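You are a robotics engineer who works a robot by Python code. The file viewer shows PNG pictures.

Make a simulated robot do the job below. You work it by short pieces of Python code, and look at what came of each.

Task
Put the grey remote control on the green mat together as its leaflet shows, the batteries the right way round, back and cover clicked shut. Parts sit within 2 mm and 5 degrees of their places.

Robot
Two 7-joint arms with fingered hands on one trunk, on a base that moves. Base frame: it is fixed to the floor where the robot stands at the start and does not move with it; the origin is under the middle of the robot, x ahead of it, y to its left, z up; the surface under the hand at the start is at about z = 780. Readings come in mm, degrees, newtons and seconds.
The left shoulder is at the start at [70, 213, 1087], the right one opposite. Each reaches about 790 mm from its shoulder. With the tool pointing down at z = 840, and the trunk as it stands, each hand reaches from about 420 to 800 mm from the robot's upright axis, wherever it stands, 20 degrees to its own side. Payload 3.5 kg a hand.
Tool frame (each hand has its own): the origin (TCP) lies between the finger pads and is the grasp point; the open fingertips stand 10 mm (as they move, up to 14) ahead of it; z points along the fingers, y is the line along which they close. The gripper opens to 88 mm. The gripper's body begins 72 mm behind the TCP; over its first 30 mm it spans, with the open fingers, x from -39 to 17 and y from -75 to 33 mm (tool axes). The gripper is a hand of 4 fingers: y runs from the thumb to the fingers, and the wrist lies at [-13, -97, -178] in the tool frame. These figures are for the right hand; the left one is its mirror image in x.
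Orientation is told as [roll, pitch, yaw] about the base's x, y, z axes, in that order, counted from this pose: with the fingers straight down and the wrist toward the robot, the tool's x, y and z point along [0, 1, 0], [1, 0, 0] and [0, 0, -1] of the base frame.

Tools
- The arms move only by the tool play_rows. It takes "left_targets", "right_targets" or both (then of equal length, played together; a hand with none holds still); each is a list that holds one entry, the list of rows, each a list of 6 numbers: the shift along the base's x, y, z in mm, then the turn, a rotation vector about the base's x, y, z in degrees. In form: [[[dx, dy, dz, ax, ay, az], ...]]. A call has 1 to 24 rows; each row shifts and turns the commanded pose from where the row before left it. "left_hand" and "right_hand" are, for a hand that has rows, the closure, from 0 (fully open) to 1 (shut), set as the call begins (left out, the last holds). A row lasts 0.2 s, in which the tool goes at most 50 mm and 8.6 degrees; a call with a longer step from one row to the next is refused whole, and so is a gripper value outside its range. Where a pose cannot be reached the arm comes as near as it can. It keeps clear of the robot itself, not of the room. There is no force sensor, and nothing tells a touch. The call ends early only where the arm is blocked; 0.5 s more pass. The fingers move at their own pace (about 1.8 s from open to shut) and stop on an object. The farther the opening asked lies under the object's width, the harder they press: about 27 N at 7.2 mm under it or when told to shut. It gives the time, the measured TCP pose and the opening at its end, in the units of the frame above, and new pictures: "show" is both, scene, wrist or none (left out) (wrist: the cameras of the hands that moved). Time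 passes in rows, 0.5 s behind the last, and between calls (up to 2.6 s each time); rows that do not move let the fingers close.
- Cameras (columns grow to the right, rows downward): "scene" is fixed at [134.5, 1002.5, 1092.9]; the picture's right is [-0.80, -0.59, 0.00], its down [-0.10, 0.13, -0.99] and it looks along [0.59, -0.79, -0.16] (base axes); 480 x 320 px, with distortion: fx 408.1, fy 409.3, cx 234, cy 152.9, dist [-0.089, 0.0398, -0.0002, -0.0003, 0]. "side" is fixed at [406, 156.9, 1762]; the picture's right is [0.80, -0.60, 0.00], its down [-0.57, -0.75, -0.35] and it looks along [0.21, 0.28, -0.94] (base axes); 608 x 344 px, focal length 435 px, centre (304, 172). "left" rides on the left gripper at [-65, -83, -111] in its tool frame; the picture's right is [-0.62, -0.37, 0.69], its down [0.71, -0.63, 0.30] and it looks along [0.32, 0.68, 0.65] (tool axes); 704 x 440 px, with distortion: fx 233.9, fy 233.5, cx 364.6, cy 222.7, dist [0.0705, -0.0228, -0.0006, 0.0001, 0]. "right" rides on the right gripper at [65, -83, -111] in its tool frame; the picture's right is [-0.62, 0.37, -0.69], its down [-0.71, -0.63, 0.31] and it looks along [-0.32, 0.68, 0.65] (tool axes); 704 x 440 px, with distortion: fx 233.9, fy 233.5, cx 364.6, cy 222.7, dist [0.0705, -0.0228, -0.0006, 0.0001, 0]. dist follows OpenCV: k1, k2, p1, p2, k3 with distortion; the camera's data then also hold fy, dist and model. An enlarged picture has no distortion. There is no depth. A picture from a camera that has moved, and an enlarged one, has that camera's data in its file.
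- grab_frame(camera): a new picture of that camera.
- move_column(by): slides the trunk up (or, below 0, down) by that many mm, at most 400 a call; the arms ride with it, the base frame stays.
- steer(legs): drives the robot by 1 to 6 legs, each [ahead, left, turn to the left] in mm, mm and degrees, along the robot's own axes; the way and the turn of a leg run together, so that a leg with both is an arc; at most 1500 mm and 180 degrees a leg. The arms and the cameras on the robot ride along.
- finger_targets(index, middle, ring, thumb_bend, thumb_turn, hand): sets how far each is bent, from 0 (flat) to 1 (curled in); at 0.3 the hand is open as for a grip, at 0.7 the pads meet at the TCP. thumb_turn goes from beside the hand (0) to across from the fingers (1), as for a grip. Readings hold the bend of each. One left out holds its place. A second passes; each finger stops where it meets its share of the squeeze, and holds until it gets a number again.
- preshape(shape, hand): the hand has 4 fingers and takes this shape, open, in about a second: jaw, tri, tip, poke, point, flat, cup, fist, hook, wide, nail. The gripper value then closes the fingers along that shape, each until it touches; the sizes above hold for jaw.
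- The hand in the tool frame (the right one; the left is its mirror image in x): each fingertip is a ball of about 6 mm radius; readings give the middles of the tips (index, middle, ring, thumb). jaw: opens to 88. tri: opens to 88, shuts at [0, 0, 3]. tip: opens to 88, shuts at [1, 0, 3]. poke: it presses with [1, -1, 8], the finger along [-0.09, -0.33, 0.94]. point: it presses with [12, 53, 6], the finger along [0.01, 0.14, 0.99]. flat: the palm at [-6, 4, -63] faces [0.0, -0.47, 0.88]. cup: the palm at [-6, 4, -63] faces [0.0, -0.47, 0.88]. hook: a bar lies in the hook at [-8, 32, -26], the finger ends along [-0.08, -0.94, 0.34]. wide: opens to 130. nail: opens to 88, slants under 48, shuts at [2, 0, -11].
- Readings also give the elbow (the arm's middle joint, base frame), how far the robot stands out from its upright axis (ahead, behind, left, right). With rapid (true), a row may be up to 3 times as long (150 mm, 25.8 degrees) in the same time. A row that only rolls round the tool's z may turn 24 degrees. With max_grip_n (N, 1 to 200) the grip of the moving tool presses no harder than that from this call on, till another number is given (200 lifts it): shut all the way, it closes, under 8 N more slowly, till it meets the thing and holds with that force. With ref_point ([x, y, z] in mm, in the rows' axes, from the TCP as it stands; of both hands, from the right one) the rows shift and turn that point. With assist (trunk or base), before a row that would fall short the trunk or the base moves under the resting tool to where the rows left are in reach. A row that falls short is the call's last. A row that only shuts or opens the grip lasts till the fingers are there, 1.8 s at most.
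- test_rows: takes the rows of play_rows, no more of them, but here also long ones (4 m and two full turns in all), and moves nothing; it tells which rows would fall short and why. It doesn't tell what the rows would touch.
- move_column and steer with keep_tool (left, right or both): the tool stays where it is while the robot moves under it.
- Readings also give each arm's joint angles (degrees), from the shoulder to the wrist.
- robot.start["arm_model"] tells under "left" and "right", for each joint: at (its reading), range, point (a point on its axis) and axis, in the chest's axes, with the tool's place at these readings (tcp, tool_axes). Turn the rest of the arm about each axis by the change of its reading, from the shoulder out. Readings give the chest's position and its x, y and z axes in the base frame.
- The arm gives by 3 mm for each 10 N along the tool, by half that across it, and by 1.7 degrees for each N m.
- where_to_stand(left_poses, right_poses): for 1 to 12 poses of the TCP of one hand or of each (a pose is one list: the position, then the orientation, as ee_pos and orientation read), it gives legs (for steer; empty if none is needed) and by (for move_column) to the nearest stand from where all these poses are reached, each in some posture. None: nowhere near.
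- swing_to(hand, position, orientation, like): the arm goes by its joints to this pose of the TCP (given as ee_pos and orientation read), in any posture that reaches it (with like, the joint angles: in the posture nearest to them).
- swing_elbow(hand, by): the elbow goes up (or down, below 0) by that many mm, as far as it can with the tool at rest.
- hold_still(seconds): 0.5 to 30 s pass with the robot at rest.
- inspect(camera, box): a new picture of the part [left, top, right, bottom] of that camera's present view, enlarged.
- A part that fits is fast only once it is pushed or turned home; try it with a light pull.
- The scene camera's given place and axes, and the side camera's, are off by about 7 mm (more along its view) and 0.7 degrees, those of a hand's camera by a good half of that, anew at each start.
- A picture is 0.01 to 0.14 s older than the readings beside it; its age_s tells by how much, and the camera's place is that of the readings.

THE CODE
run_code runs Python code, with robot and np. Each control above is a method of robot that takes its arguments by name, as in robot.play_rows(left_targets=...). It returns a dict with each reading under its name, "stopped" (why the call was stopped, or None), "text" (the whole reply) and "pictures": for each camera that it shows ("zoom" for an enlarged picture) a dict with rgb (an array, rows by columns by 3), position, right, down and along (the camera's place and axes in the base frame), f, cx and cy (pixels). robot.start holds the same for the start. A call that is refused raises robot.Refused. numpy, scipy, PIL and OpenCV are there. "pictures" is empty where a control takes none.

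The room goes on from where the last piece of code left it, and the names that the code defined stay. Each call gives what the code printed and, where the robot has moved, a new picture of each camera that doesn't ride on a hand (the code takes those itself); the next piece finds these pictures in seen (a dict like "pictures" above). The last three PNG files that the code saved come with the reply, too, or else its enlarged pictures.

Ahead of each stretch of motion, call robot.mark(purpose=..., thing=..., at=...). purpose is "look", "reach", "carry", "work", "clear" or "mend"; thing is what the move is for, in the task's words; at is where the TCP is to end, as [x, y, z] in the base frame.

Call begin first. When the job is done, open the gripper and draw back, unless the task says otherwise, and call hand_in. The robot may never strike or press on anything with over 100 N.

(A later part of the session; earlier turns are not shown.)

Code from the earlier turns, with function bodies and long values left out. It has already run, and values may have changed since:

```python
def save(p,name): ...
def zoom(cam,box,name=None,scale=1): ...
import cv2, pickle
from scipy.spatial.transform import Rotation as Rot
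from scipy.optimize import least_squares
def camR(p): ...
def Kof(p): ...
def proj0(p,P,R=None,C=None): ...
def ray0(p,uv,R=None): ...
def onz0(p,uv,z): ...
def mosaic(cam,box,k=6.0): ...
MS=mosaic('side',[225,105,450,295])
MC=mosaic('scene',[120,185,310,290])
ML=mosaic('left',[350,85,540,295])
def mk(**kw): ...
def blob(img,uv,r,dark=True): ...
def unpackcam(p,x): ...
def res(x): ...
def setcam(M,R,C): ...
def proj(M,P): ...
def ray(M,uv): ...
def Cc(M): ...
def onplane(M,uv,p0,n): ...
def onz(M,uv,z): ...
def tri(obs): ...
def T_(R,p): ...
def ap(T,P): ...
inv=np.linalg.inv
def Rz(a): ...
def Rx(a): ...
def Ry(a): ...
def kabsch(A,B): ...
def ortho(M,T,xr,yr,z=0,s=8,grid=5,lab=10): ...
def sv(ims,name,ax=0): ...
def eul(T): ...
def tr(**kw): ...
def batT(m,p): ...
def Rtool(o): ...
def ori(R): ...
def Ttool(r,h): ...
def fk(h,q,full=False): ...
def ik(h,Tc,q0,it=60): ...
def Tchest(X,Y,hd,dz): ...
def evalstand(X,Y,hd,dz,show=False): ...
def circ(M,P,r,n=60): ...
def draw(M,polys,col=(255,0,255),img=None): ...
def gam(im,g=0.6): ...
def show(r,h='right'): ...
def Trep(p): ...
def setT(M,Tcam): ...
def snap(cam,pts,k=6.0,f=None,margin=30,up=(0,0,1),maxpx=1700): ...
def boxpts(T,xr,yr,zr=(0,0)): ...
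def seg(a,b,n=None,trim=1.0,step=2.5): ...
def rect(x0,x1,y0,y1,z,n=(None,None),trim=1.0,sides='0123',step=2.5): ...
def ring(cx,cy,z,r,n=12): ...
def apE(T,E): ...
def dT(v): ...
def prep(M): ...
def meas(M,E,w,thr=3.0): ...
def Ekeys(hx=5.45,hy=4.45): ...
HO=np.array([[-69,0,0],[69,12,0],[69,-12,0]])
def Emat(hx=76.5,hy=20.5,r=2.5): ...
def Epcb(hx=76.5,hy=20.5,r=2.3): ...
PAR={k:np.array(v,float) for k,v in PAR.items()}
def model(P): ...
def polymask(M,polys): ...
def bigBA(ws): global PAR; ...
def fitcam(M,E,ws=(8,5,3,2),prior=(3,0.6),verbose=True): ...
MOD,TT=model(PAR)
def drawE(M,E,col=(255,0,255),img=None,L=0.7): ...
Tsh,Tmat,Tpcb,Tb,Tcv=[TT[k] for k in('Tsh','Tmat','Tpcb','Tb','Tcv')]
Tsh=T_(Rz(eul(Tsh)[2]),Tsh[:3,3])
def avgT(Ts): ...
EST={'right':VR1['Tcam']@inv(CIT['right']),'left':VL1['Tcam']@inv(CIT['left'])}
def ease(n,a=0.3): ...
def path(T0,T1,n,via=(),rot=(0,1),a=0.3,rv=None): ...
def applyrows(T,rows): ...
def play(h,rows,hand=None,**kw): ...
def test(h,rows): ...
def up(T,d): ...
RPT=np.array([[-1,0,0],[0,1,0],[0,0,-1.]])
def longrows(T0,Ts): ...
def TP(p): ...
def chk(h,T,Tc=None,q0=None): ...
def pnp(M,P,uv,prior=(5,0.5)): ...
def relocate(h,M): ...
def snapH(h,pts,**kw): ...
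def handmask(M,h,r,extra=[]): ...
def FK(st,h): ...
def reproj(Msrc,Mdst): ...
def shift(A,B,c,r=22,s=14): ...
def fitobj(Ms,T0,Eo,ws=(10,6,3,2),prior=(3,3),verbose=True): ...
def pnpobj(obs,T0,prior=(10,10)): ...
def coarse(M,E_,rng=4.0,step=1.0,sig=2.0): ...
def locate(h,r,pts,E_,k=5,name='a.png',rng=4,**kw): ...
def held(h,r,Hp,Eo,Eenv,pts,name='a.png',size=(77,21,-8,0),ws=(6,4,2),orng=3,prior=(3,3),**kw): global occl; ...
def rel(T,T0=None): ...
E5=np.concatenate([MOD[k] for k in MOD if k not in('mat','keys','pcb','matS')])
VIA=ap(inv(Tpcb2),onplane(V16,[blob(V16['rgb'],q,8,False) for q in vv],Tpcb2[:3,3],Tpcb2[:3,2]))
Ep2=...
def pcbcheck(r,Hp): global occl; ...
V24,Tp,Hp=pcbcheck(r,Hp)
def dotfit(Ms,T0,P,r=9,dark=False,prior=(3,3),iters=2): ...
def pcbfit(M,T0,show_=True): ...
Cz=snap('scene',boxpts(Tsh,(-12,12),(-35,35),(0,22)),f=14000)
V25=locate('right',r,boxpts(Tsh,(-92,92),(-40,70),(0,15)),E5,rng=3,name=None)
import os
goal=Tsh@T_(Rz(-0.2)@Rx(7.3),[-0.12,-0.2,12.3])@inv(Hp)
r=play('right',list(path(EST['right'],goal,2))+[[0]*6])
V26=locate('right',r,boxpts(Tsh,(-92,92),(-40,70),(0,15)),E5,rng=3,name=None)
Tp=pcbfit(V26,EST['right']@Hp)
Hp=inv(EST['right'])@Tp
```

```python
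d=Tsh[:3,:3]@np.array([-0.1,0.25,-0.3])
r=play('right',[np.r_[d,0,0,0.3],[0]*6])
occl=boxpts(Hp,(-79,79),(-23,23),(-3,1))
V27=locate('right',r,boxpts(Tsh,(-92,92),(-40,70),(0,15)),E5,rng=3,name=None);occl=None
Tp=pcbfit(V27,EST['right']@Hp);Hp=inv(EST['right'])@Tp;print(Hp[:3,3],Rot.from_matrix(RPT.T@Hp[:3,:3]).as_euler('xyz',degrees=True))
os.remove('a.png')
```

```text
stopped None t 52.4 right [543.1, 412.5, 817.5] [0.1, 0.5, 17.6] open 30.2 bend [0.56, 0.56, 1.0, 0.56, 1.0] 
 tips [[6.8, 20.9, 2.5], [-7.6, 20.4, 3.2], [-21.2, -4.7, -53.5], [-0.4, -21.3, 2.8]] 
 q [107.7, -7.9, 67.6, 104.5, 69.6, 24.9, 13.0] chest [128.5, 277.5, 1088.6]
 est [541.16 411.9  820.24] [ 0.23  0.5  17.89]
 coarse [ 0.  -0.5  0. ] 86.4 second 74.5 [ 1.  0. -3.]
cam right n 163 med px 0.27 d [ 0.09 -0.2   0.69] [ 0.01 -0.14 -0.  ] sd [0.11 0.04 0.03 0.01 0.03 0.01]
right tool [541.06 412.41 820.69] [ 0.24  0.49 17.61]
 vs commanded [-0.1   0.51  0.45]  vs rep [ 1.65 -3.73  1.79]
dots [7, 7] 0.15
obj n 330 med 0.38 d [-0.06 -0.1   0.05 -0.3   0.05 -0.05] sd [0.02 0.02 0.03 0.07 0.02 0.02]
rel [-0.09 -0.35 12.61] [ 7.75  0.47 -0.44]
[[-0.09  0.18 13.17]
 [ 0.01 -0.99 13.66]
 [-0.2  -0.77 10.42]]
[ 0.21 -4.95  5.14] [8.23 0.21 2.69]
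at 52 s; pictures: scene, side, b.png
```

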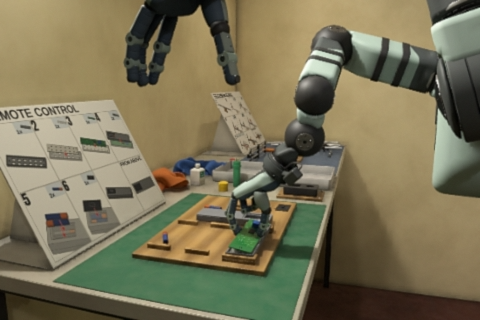

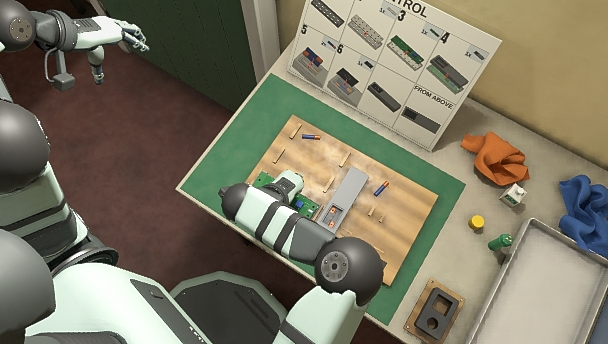

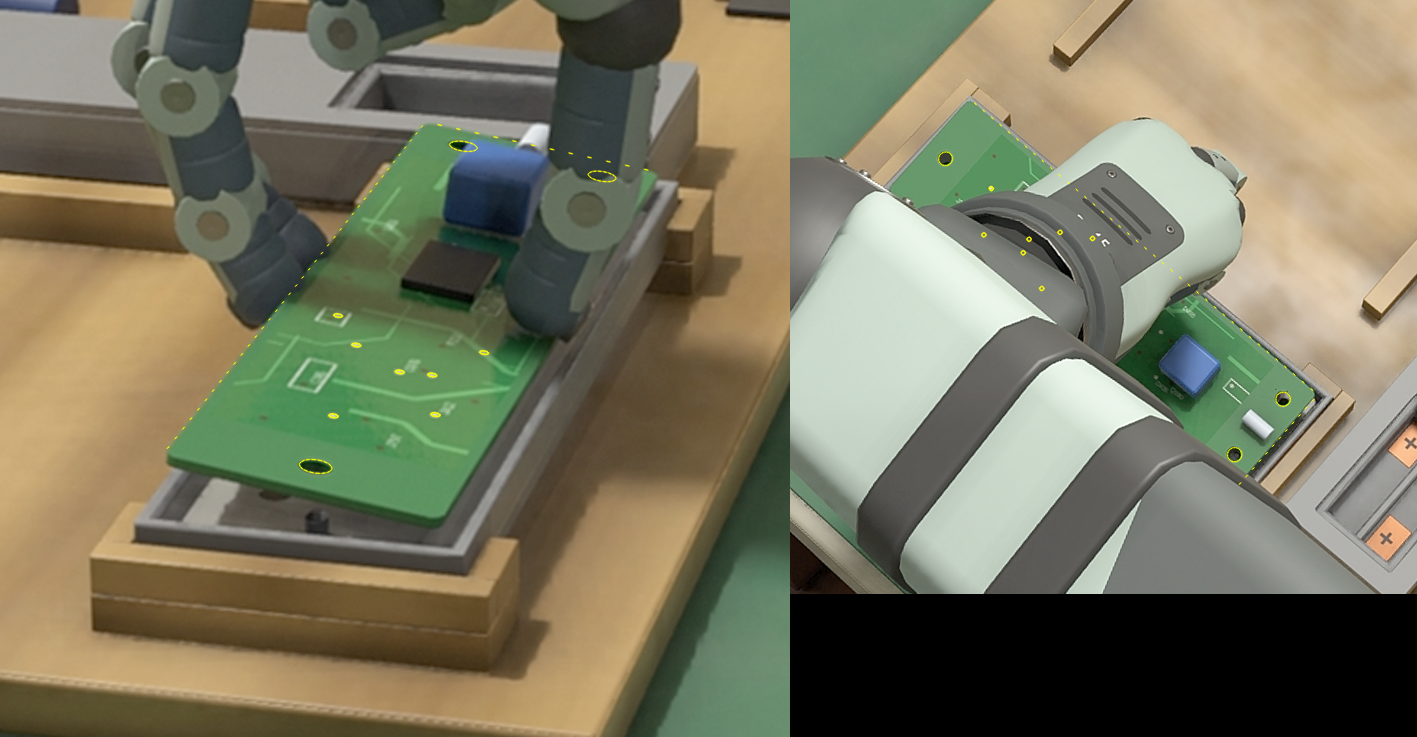

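```python
robot.mark(purpose='clear',thing='circuit board',at=up(EST['right'],3)[:3,3].round().tolist())
r=play('right',[[0]*6]*3+[[0,0,3,0,0,0]],hand=0.46)
V28=locate('right',r,boxpts(Tsh,(-92,92),(-40,70),(0,15)),E5,rng=3,name=None)
Tp=pcbfit(V28,Tsh@T_(np.eye(3),[0,0,3.8]))
```

```text
stopped None t 54.6 right [542.3, 414.8, 821.9] [0.1, 0.4, 17.6] open 46.9 bend [0.48, 0.48, 0.95, 0.49, 1.0] 
 tips [[6.7, 30.2, 4.2], [-8.0, 29.0, 3.7], [-21.7, -6.3, -46.7], [-0.4, -30.1, 2.8]] 
 q [108.1, -7.8, 68.0, 104.6, 69.7, 24.5, 13.0] chest [128.4, 277.5, 1088.6]
 est [541.06 412.41 823.69] [ 0.24  0.49 17.61]
 coarse [ 0. -1.  1.] 96.3 second 74.8 [ 0.5 -0.5 -1. ]
cam right n 186 med px 0.3 d [ 0.01 -0.27 -0.38] [ 0.07  0.02 -0.1 ] sd [0.11 0.05 0.04 0.01 0.03 0.01]
right tool [541.22 413.23 822.41] [ 0.12  0.33 17.61]
 vs commanded [ 0.15  0.83 -1.29]  vs rep [-0.26 -3.08 -1.25]
dots [7, 6] 0.43
obj n 320 med 0.27 d [ 0.01  0.02  0.1   0.84 -0.14  0.02] sd [0.02 0.02 0.02 0.08 0.02 0.02]
rel [-0.15  0.72  3.83] [ 0.44  0.1  -0.07]
[[-0.15  0.8   3.95]
 [-0.14  0.63  3.81]
 [-0.17  0.63  3.62]]
at 55 s; pictures: scene, side, a.png, b.png
```

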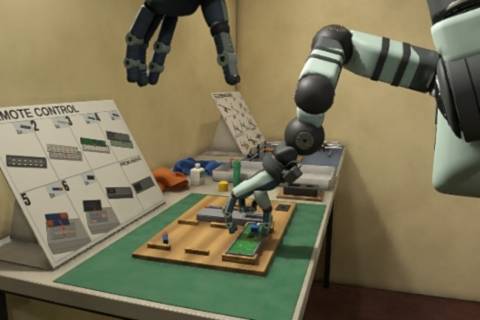

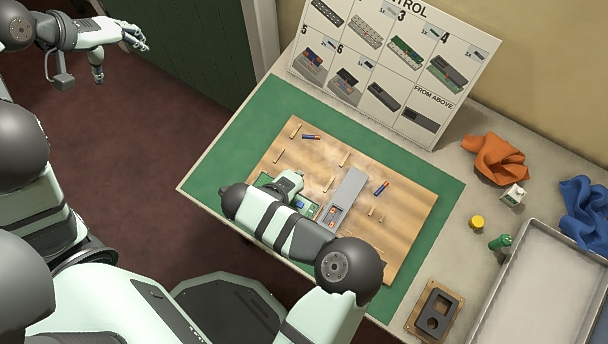

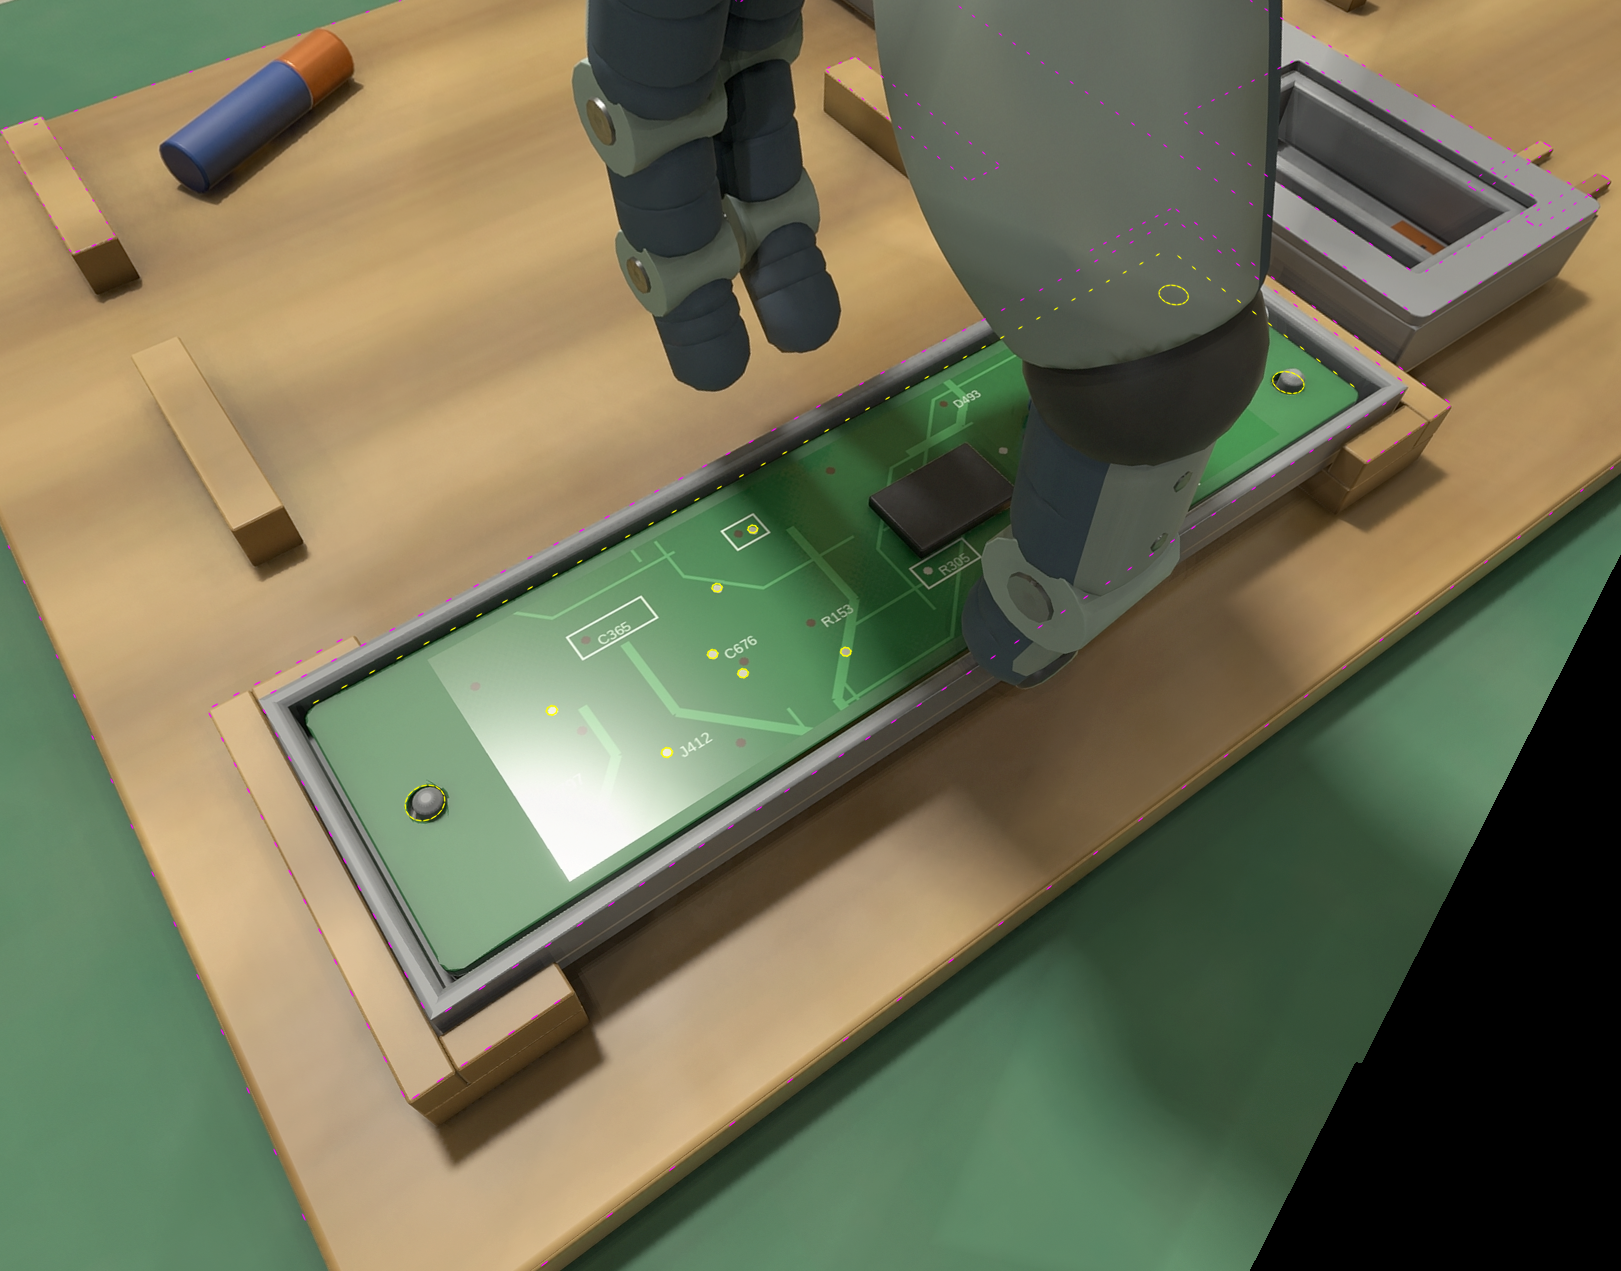

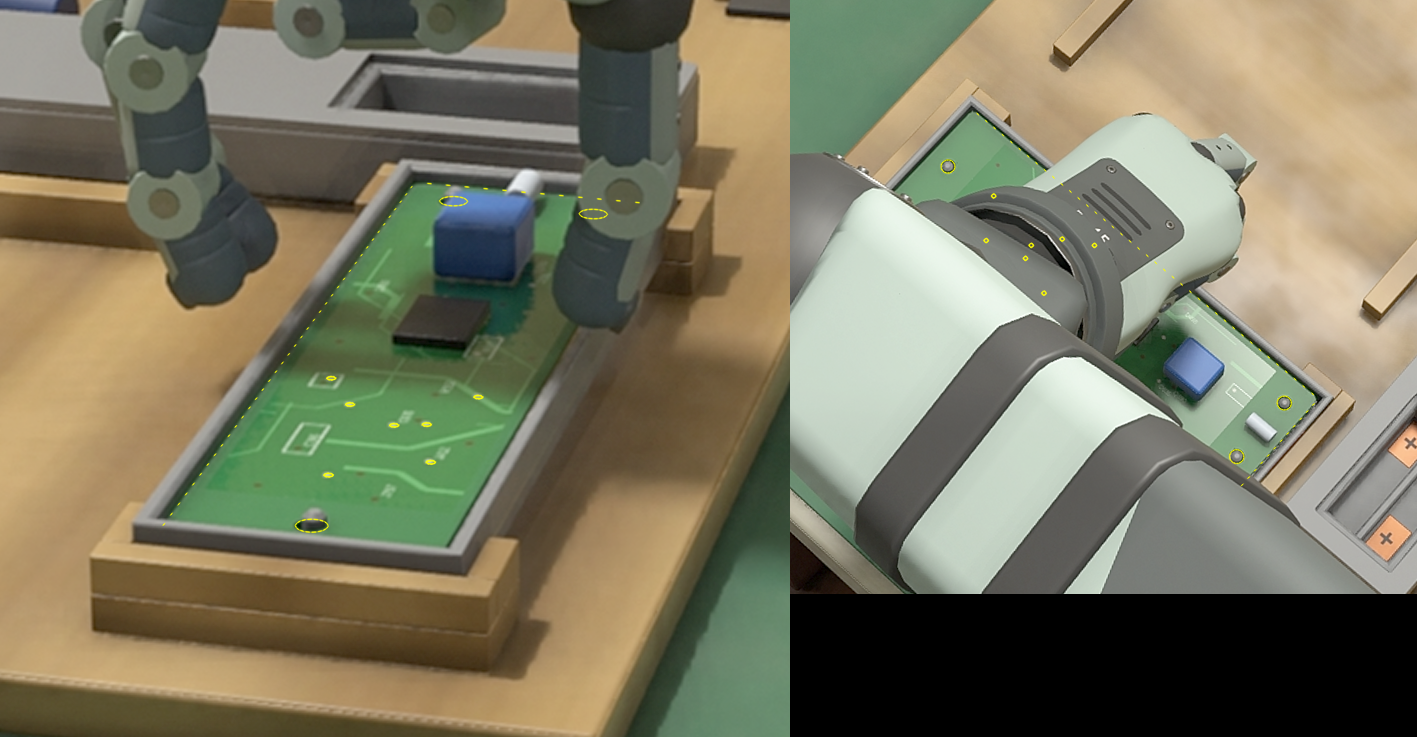

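```python
Tps=Tp.copy()
Gb=Tb@T_(RPT,[-3,0,-8.3+3.0]);print(Gb[:3,3],ori(Gb[:3,:3]))
Hb_=Gb@T_(np.eye(3),[0,0,-21])
robot.mark(purpose='reach',thing='back of the remote control',at=Gb[:3,3].round().tolist())
p0=EST['right'][:3,3]
rows=path(EST['right'],Hb_,17,via=[p0+[0,0,30],Hb_[:3,3]+[0,0,25]],rot=(0.03,0.97))
test('right',rows)
r=play('right',rows,hand=0.37)
MOD['bars']=np.r_[MOD['bars'],apE(TT['Tbd'],np.r_[rect(PAR['bar'][0],PAR['bar'][1],PAR['bar'][6],PAR['bar'][7],PAR['bar'][8],(3,12)),rect(PAR['e'][0]+27.7,PAR['e'][1]+27.7,PAR['e'][2],PAR['e'][3],PAR['e'][4],(3,8))])]
Efix=np.concatenate([MOD[k] for k in('board','bars','rails','nest')])
E6=np.r_[Efix,MOD['back'],MOD['cover']]
V29=locate('right',r,boxpts(Tb,(-110,95),(-70,90),(-10,5)),E6)
print(ap(inv(Tb),V29['tips']))
```

```text
[634.57 324.52 805.3 ] [  0.02   0.12 110.73]
every row is in reach
right fingertips at the last pose, as now bent (base frame): [[619.0, 350.0, 821.0], [633.0, 355.0, 821.0], [658.0, 327.0, 872.0], [647.0, 297.0, 823.0]]
stopped None t 58.3 right [635.3, 324.3, 826.4] [0.1, 0.1, 111.0] open 55.0 bend [0.45, 0.45, 0.95, 0.46, 0.99] 
 tips [[7.0, 33.3, 4.1], [-8.2, 32.7, 3.7], [-21.7, -6.3, -46.7], [0.5, -33.8, 2.9]] 
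 q [107.2, 16.5, 49.5, 78.4, 20.2, -42.1, -109.5] chest [128.1, 275.7, 1087.6]
 est [634.55 324.57 826.3 ] [  0.02   0.12 110.73]
 coarse [ 2.   0.5 -1. ] 125.6 second 94.1 [ 1.   1.5 -2.5]
cam right n 255 med px 0.48 d [0.37 0.22 0.17] [ 0.01 -0.09 -0.09] sd [0.1  0.05 0.03 0.01 0.03 0.01]
right tool [632.84 324.17 827.35] [  0.21   0.19 111.06]
 vs commanded [-1.72 -0.39  1.05]  vs rep [-1.96  1.48  1.1 ]
[[-11.95  33.49  12.63]
 [  3.25  32.98  12.98]
 [ 17.15  -5.88  63.38]
 [ -5.06 -33.57  13.89]]
at 58 s; pictures: scene, side, a.png
```

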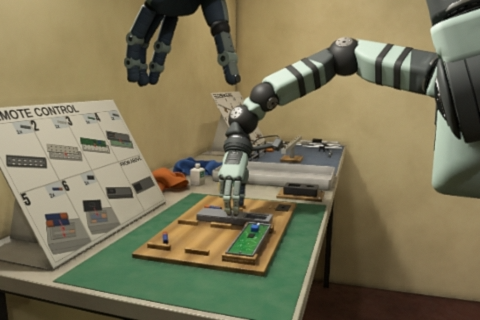

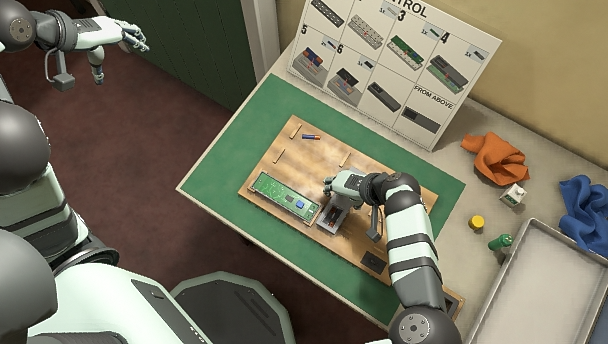

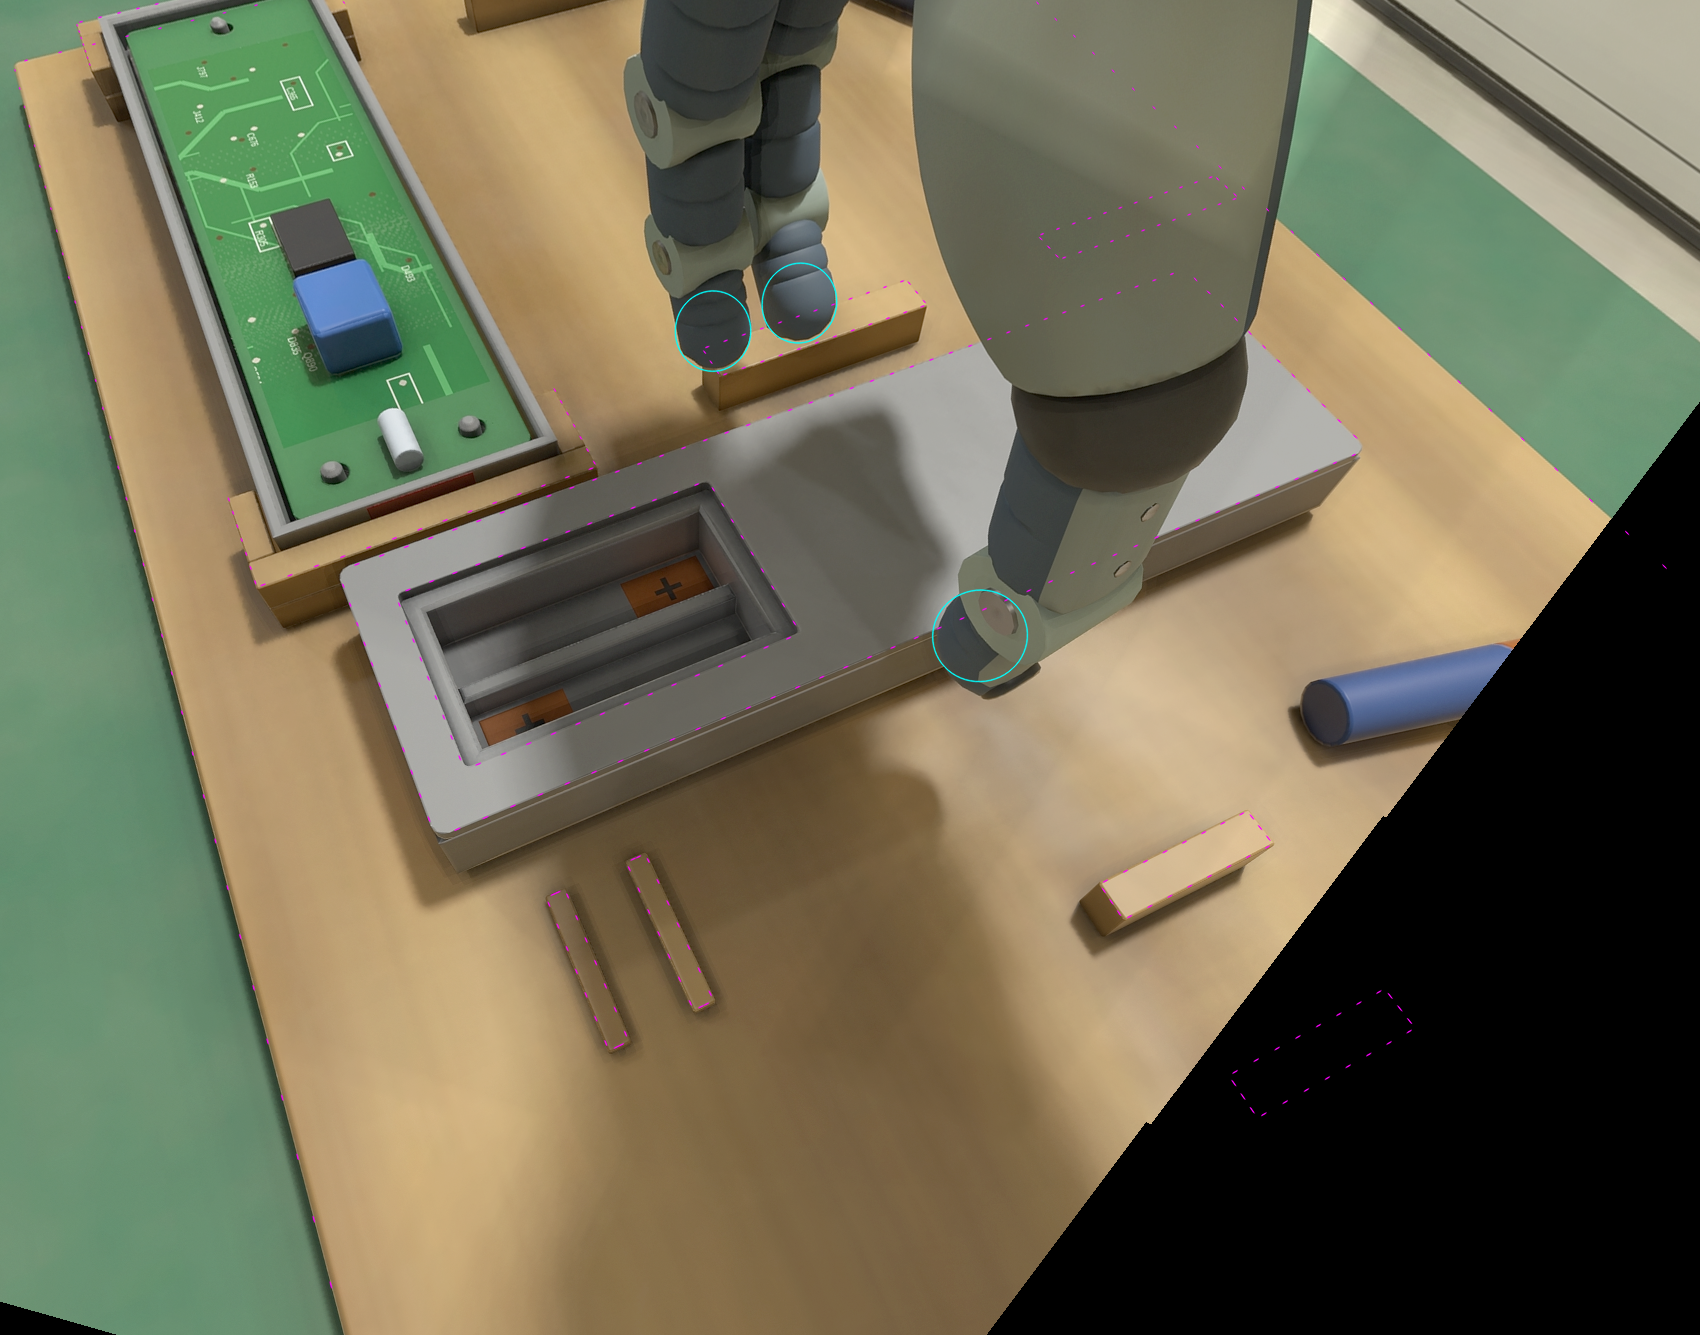

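```python
C8=snap('scene',boxpts(Tsh,(-92,92),(-35,35),(-10,15)),f=2600);S8=snap('side',boxpts(Tsh,(-92,92),(-35,35),(-10,15)),f=2700)
Erim=rect(-79.74,79.74,-23.94,23.94,6.48,(40,12),2)
Tsh2=fitobj([C8,S8,V29],Tsh,Erim,(4,3,2),prior=(1,.3));rel(Tsh2)
rel(fitobj([MC,MS,ML],Tsh,Erim,(4,3,2),prior=(1,.3)))
r=play('right',path(EST['right'],Gb,6,via=[Gb[:3,3]+[0,0,10]]))
V30=locate('right',r,boxpts(Tb,(-110,95),(-70,70),(-10,5)),E6,rng=3,name=None)
print(ap(inv(Tb),V30['tips']))
```

```text
obj n 305 med 0.19 d [ 0.28  0.41 -0.03 -0.01 -0.07 -0.03] sd [0.04 0.01 0.04 0.09 0.04 0.02]
rel [ 0.28  0.41 -0.03] [-0.01 -0.07 -0.03]
obj n 318 med 0.18 d [ 0.13  0.09 -0.13 -0.06 -0.12 -0.05] sd [0.04 0.03 0.03 0.07 0.03 0.02]
rel [ 0.13  0.09 -0.13] [-0.05 -0.12 -0.05]
stopped None t 60.0 right [637.6, 324.8, 802.5] [-0.4, 0.1, 110.6] open 55.0 bend [0.45, 0.45, 0.95, 0.46, 0.99] 
 tips [[7.0, 33.3, 4.1], [-8.2, 32.7, 3.7], [-21.7, -6.3, -46.7], [0.5, -33.8, 2.9]] 
 q [104.4, 16.0, 48.6, 77.0, 18.6, -40.3, -110.2] chest [128.1, 275.8, 1087.6]
 est [634.57 324.52 805.3 ] [  0.02   0.12 110.73]
 coarse [0.5 0.  1. ] 116.6 second 89.1 [ 1.  -1.5  2.5]
cam right n 220 med px 0.45 d [ 0.25 -0.36  0.06] [0.04 0.14 0.1 ] sd [0.09 0.07 0.03 0.02 0.04 0.03]
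right tool [634.37 324.4  804.59] [ -0.2   -0.18 110.43]
 vs commanded [-0.2  -0.13 -0.71]  vs rep [-2.53  0.49 -0.27]
[[-10.04  33.31  -9.96]
 [  5.16  32.63  -9.51]
 [ 18.26  -6.71  40.74]
 [ -3.9  -33.83  -9.09]]
at 60 s; pictures: scene, side, 1294_zoom.png, 1295_zoom.png, 1296_zoom.png
```

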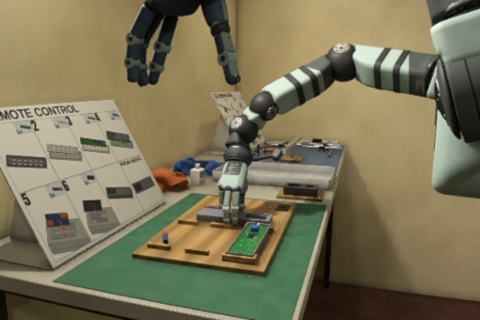

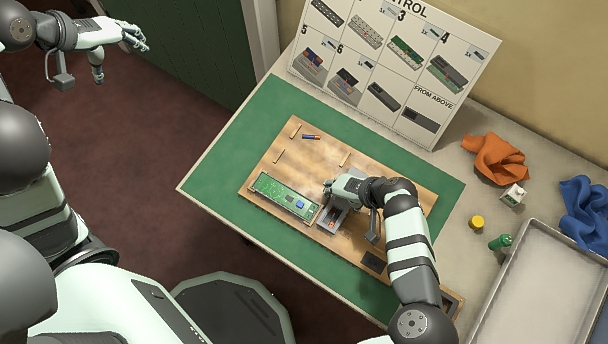

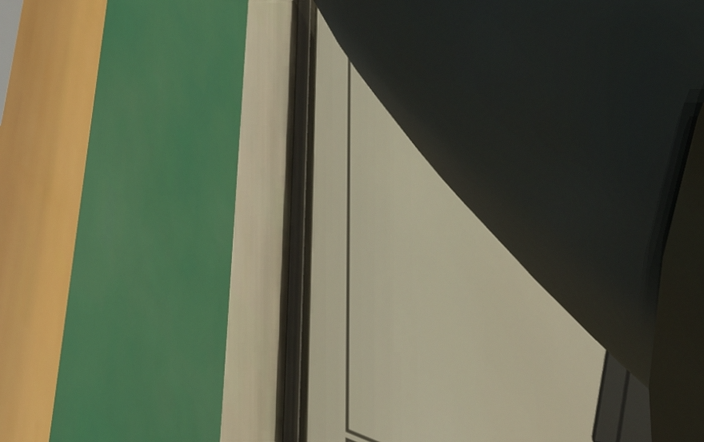

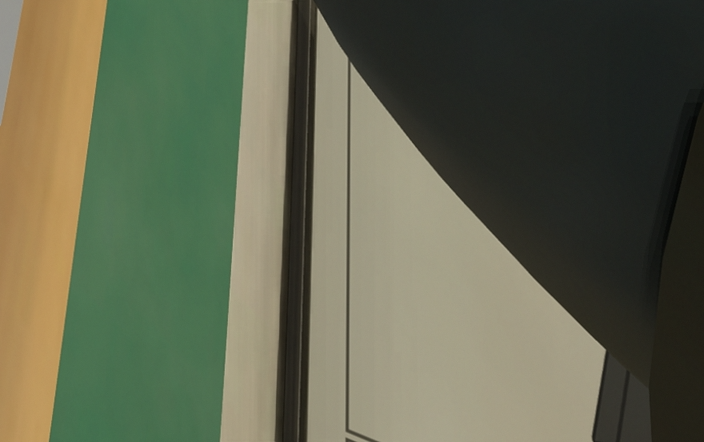

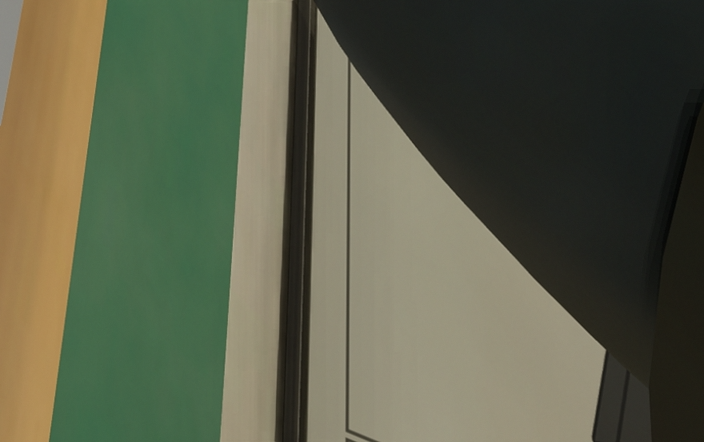

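```python
Tsh0=Tsh.copy();Tsh=Tsh0@T_(np.eye(3),[0.15,0.33,0])
r=play('right',[[0,0,0.8,0,0,0]]+[[0]*6]*3,hand=1.0,max_grip_n=15)
robot.mark(purpose='carry',thing='back onto the front shell',at=[536,414,818])
r=play('right',path(EST['right'],up(EST['right'],14),4))
q=PAR['bk'];Eb=np.concatenate([rect(-q[0],q[0],-q[1],q[1],0,(40,12),3),rect(q[2],q[3],-q[4],q[4],0,(14,9),2)])
Hb=inv(Gb)@Tb
V31,Tbk,Hb=held('right',r,Hb,Eb,np.r_[Efix,MOD['cover']],boxpts(Tb,(-110,95),(-70,70),(0,15)),size=(80,24,-17,0),rng=3,orng=3,ws=(12,8,4,2));rel(Tbk,Tb)
Cz=snap('scene',boxpts(Tbk,(-85,85),(-25,35),(-22,10)),f=5500);sv(drawE(Cz,apE(Tbk,Eb),img=gam(Cz['rgb'],.55)),'b.png')
```

```text
stopped None t 61.7 right [637.6, 323.7, 804.6] [-0.4, 0.1, 110.6] open 40.7 bend [0.51, 0.51, 0.99, 0.52, 1.0] 
 tips [[7.3, 27.3, 3.1], [-6.5, 27.4, 3.0], [-21.0, -6.3, -51.5], [-0.1, -27.5, 2.9]] 
 q [104.6, 16.0, 48.6, 77.1, 18.6, -40.4, -110.1] chest [128.2, 275.8, 1087.6]
 est [634.37 324.4  805.39] [ -0.2   -0.18 110.43]
stopped None t 62.8 right [637.5, 324.3, 818.2] [-0.4, 0.1, 110.6] open 40.3 bend [0.51, 0.51, 1.0, 0.52, 1.0] 
 tips [[7.3, 27.3, 3.1], [-6.5, 27.4, 3.0], [-21.1, -3.8, -55.1], [-0.1, -27.5, 2.9]] 
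 q [106.4, 16.3, 48.9, 77.9, 19.1, -41.2, -109.3] chest [128.1, 275.8, 1087.6]
 est [634.37 324.4  819.39] [ -0.2   -0.18 110.43]
 coarse [-0.5 -0.5  0. ] 65.9 second 51.5 [-1.  0. -2.]
cam right n 114 med px 0.19 d [-0.03 -0.35 -0.43] [ 0.04  0.02 -0.1 ] sd [0.11 0.05 0.03 0.01 0.03 0.02]
right tool [634.79 324.65 819.05] [ -0.28   0.02 110.49]
 vs commanded [ 0.42  0.26 -0.34]  vs rep [-2.68 -0.07 -0.01]
 coarse [ 0.5 -1.  -0.5] 40.4 second 35.8 [ 1.5 -3.   2. ]
obj n 98 med 0.27 d [-0.   -0.65 -0.02  0.24  0.64 -0.4 ] sd [0.02 0.09 0.1  0.1  0.14 0.1 ]
part [638.3  324.09 823.84] [ 0.22  0.36 20.09] in hand [-3.11 -1.76 -4.78] [ 0.24  0.64 -0.4 ] 
tips in part [[-10.5, 29.0, -8.1], [3.3, 29.2, -7.9], [17.4, -1.7, 50.5], [-2.8, -25.8, -7.6]]
rel [ 0.34 -1.77 13.24] [ 0.34  0.34 -0.64]
at 63 s; pictures: scene, side, a.png, b.png
```

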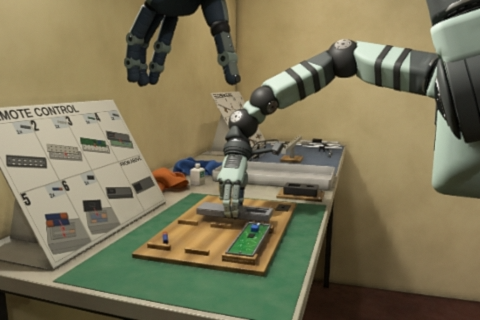

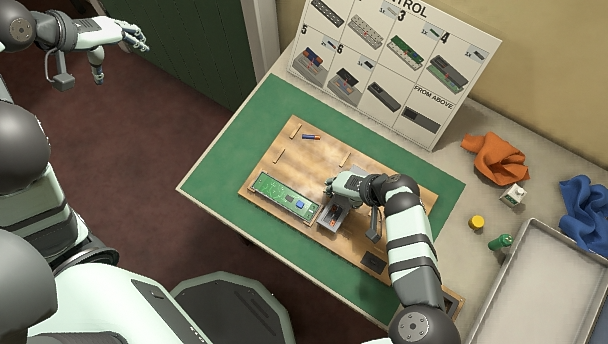

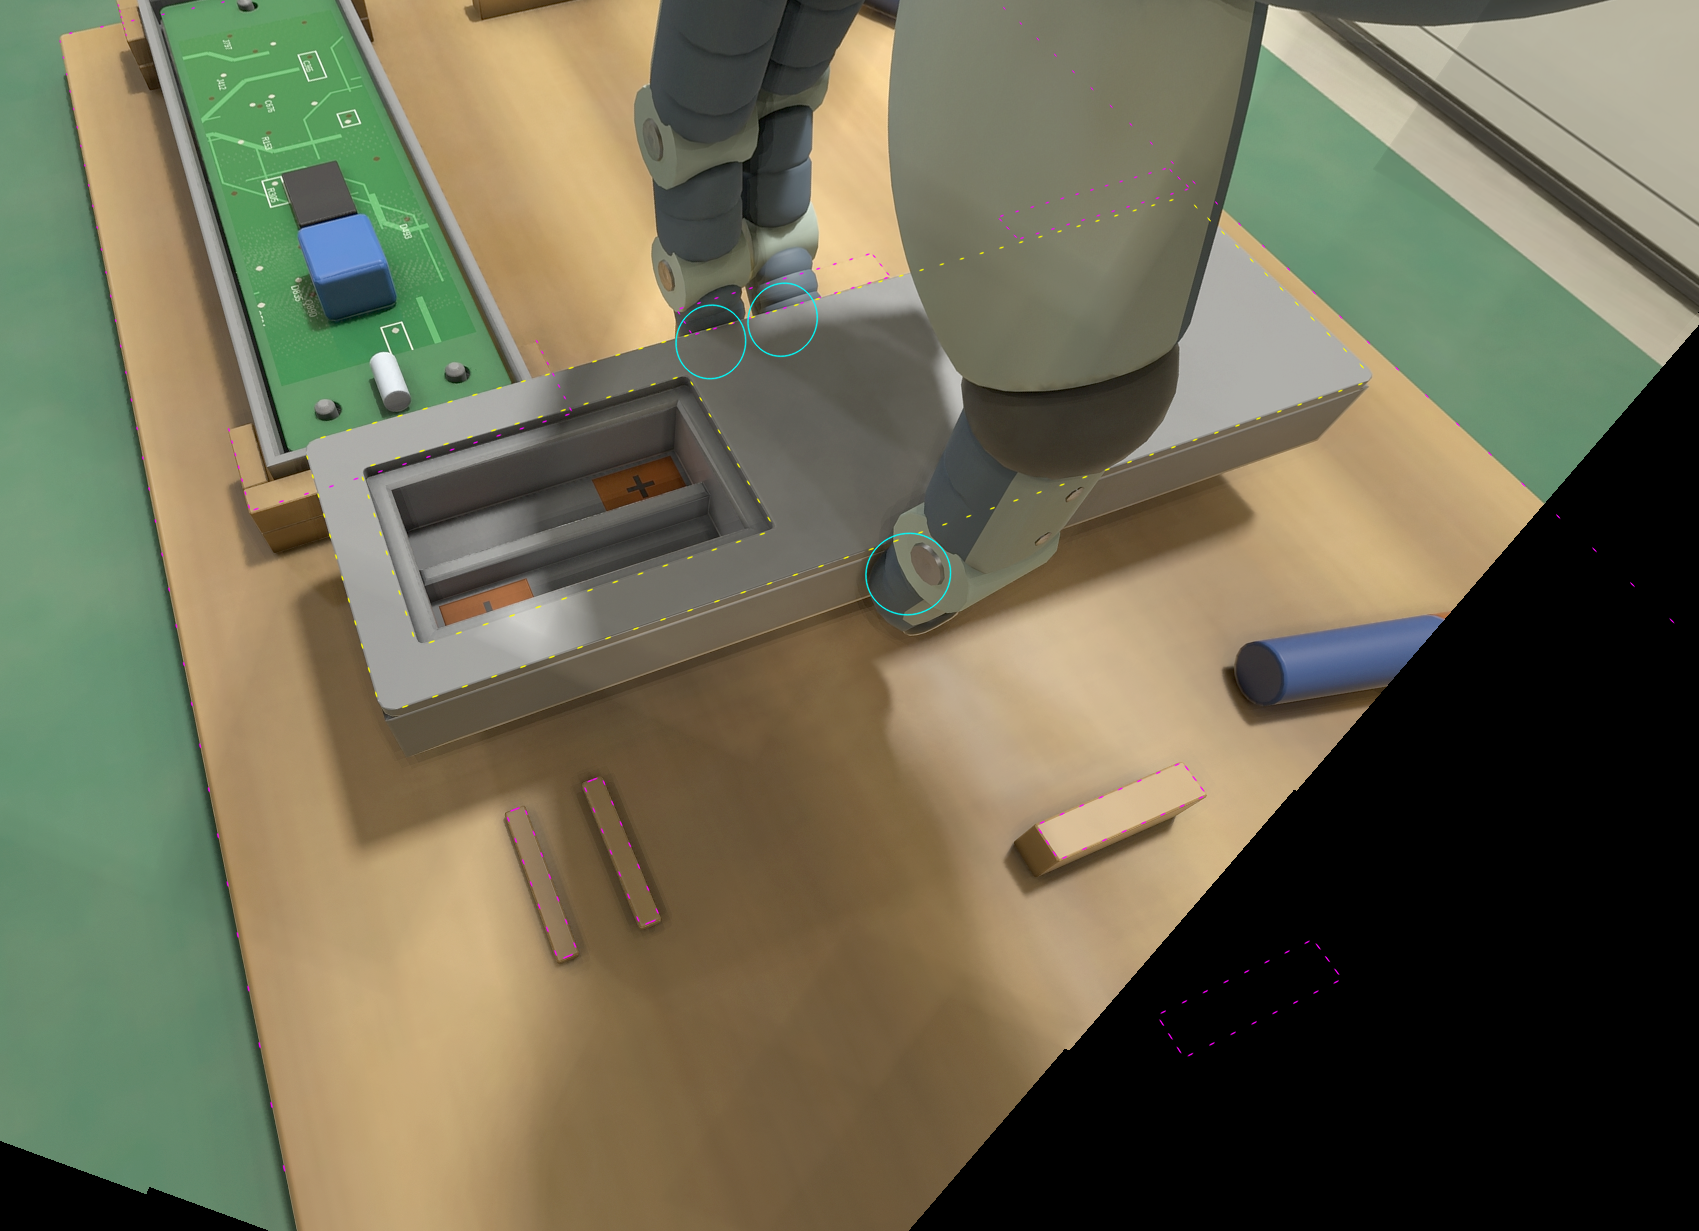

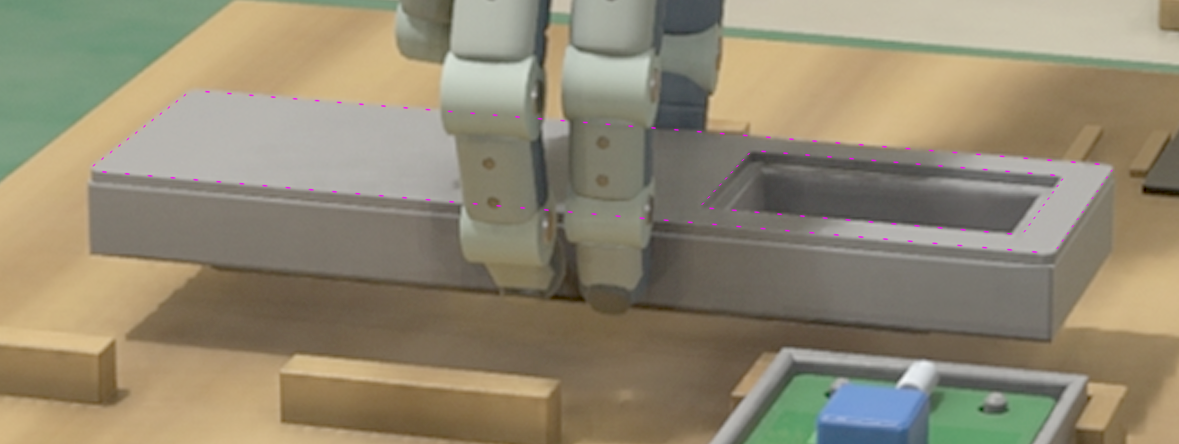

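```python
ZBK=6.5+14.0
goal=Tsh@T_(np.eye(3),[0,0,ZBK+6.5])@inv(Hb);print(goal[:3,3],ori(goal[:3,:3]))
p0=EST['right'][:3,3]
rows=path(EST['right'],goal,18,via=[p0+[0,0,40],goal[:3,3]+[10,-8,30],goal[:3,3]+[0,0,25]],rot=(0.05,0.85))
T=EST['right'].copy()
for rw in rows:
    T=applyrows(T,[rw]);D=inv(Tsh)@T@Hb;print(D[:3,3].round(1),round(eul(D)[2],1),end=' | ')
test('right',rows)
r=play('right',rows)
E7=np.r_[Efix,apE(Tsh,Erim)]
def backcheck(r,Hb,hz=10):
    global occl
    occl=boxpts(Hb,(-82,82),(-26,26),(-18,1))
    M=locate('right',r,boxpts(Tsh,(-92,92),(-40,75),(0,ZBK+hz)),Efix,rng=3,name=None);occl=None
    C=snap('scene',boxpts(Tsh,(-92,92),(-35,35),(-10,35)),f=5500);S=snap('side',boxpts(Tsh,(-92,92),(-35,35),(-10,35)),f=3000)
    T=EST['right']@Hb;T[:3,3]+=coarse(M,apE(T,Eb),1.5)*0
    T=fitobj([M,C,S],T,Eb,(6,4,2),prior=(.5,.5));rel(T)
    sv(drawE(M,apE(T,Eb),(255,255,0),img=drawE(M,E7,img=gam(M['rgb'],.8))),'a.png')
    sv([drawE(M_,apE(T,Eb),(255,255,0),img=drawE(M_,apE(Tsh,Erim),img=gam(M_['rgb'],.7))) for M_ in(C,S)],'b.png',1)
    H=inv(EST['right'])@T;print('in hand',H[:3,3],Rot.from_matrix(RPT.T@H[:3,:3]).as_euler('xyz',degrees=True))
    M['C_']=C;M['S_']=S
    return M,T,H
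V32,Tbk,Hb=backcheck(r,Hb)
```

```text
[537.48 414.61 825.17] [-0.63  0.24 21.14]
[117.2  63.9  22.5] 89.4 | [116.3  63.5  26.9] 89.4 | [113.1  61.7  32.9] 85.2 | [106.2  57.9  39.3] 78.4 | [95.6 52.2 44.7] 70.8 | [82.6 45.2 48.7] 62.9 | [68.7 37.8 51.2] 54.9 | [54.7 30.3 52.5] 47.0 | [41.6 23.3 52.6] 39.1 | [29.8 16.9 51.7] 31.2 | [19.9 11.4 49.9] 23.2 | [11.9  6.9 47.2] 15.3 | [ 6.1  3.5 43.6] 7.4 | [ 2.4  1.3 39.4] 0.0 | [ 0.7  0.4 34.9] 0.0 | [ 0.1  0.1 30.8] 0.0 | [ 0.  0. 28.] 0.0 | [ 0.  0. 27.] 0.0 | every row is in reach
right fingertips at the last pose, as now bent (base frame): [[563.0, 432.0, 821.0], [568.0, 419.0, 821.0], [544.0, 395.0, 880.0], [514.0, 405.0, 822.0]]
stopped None t 66.8 right [539.9, 416.5, 824.4] [-0.8, 0.5, 21.2] open 40.3 bend [0.51, 0.51, 1.0, 0.52, 1.0] 
 tips [[7.3, 27.3, 3.1], [-6.5, 27.4, 3.0], [-21.1, -3.8, -55.1], [-0.1, -27.5, 2.9]] 
 q [109.8, -7.3, 67.7, 105.7, 67.6, 23.8, 9.6] chest [127.9, 277.1, 1085.1]
 est [537.48 414.61 825.17] [-0.63  0.24 21.14]
 coarse [-1.5  0.  -1. ] 84.8 second 63.6 [-1.   0.5 -3. ]
cam right n 176 med px 0.18 d [ 0.19  0.15 -0.11] [-0.03 -0.02 -0.12] sd [0.13 0.06 0.04 0.01 0.03 0.01]
right tool [539.13 414.68 826.05] [-0.72  0.31 21.22]
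 vs commanded [1.66 0.07 0.88]  vs rep [-0.59 -1.84  1.2 ]
 coarse [ 0.5  0.  -0.5] 51.4 second 37.7 [-1.5 -1.   1.5]
obj n 308 med 0.44 d [ 0.19 -0.16  0.33 -0.23 -0.16 -0.03] sd [0.01 0.03 0.04 0.06 0.03 0.03]
rel [ 0.71  1.42 28.23] [-0.29 -0.25  0.05]
in hand [-3.31 -1.92 -5.11] [ 0.01  0.48 -0.43]
at 67 s; pictures: scene, side, a.png, b.png
```

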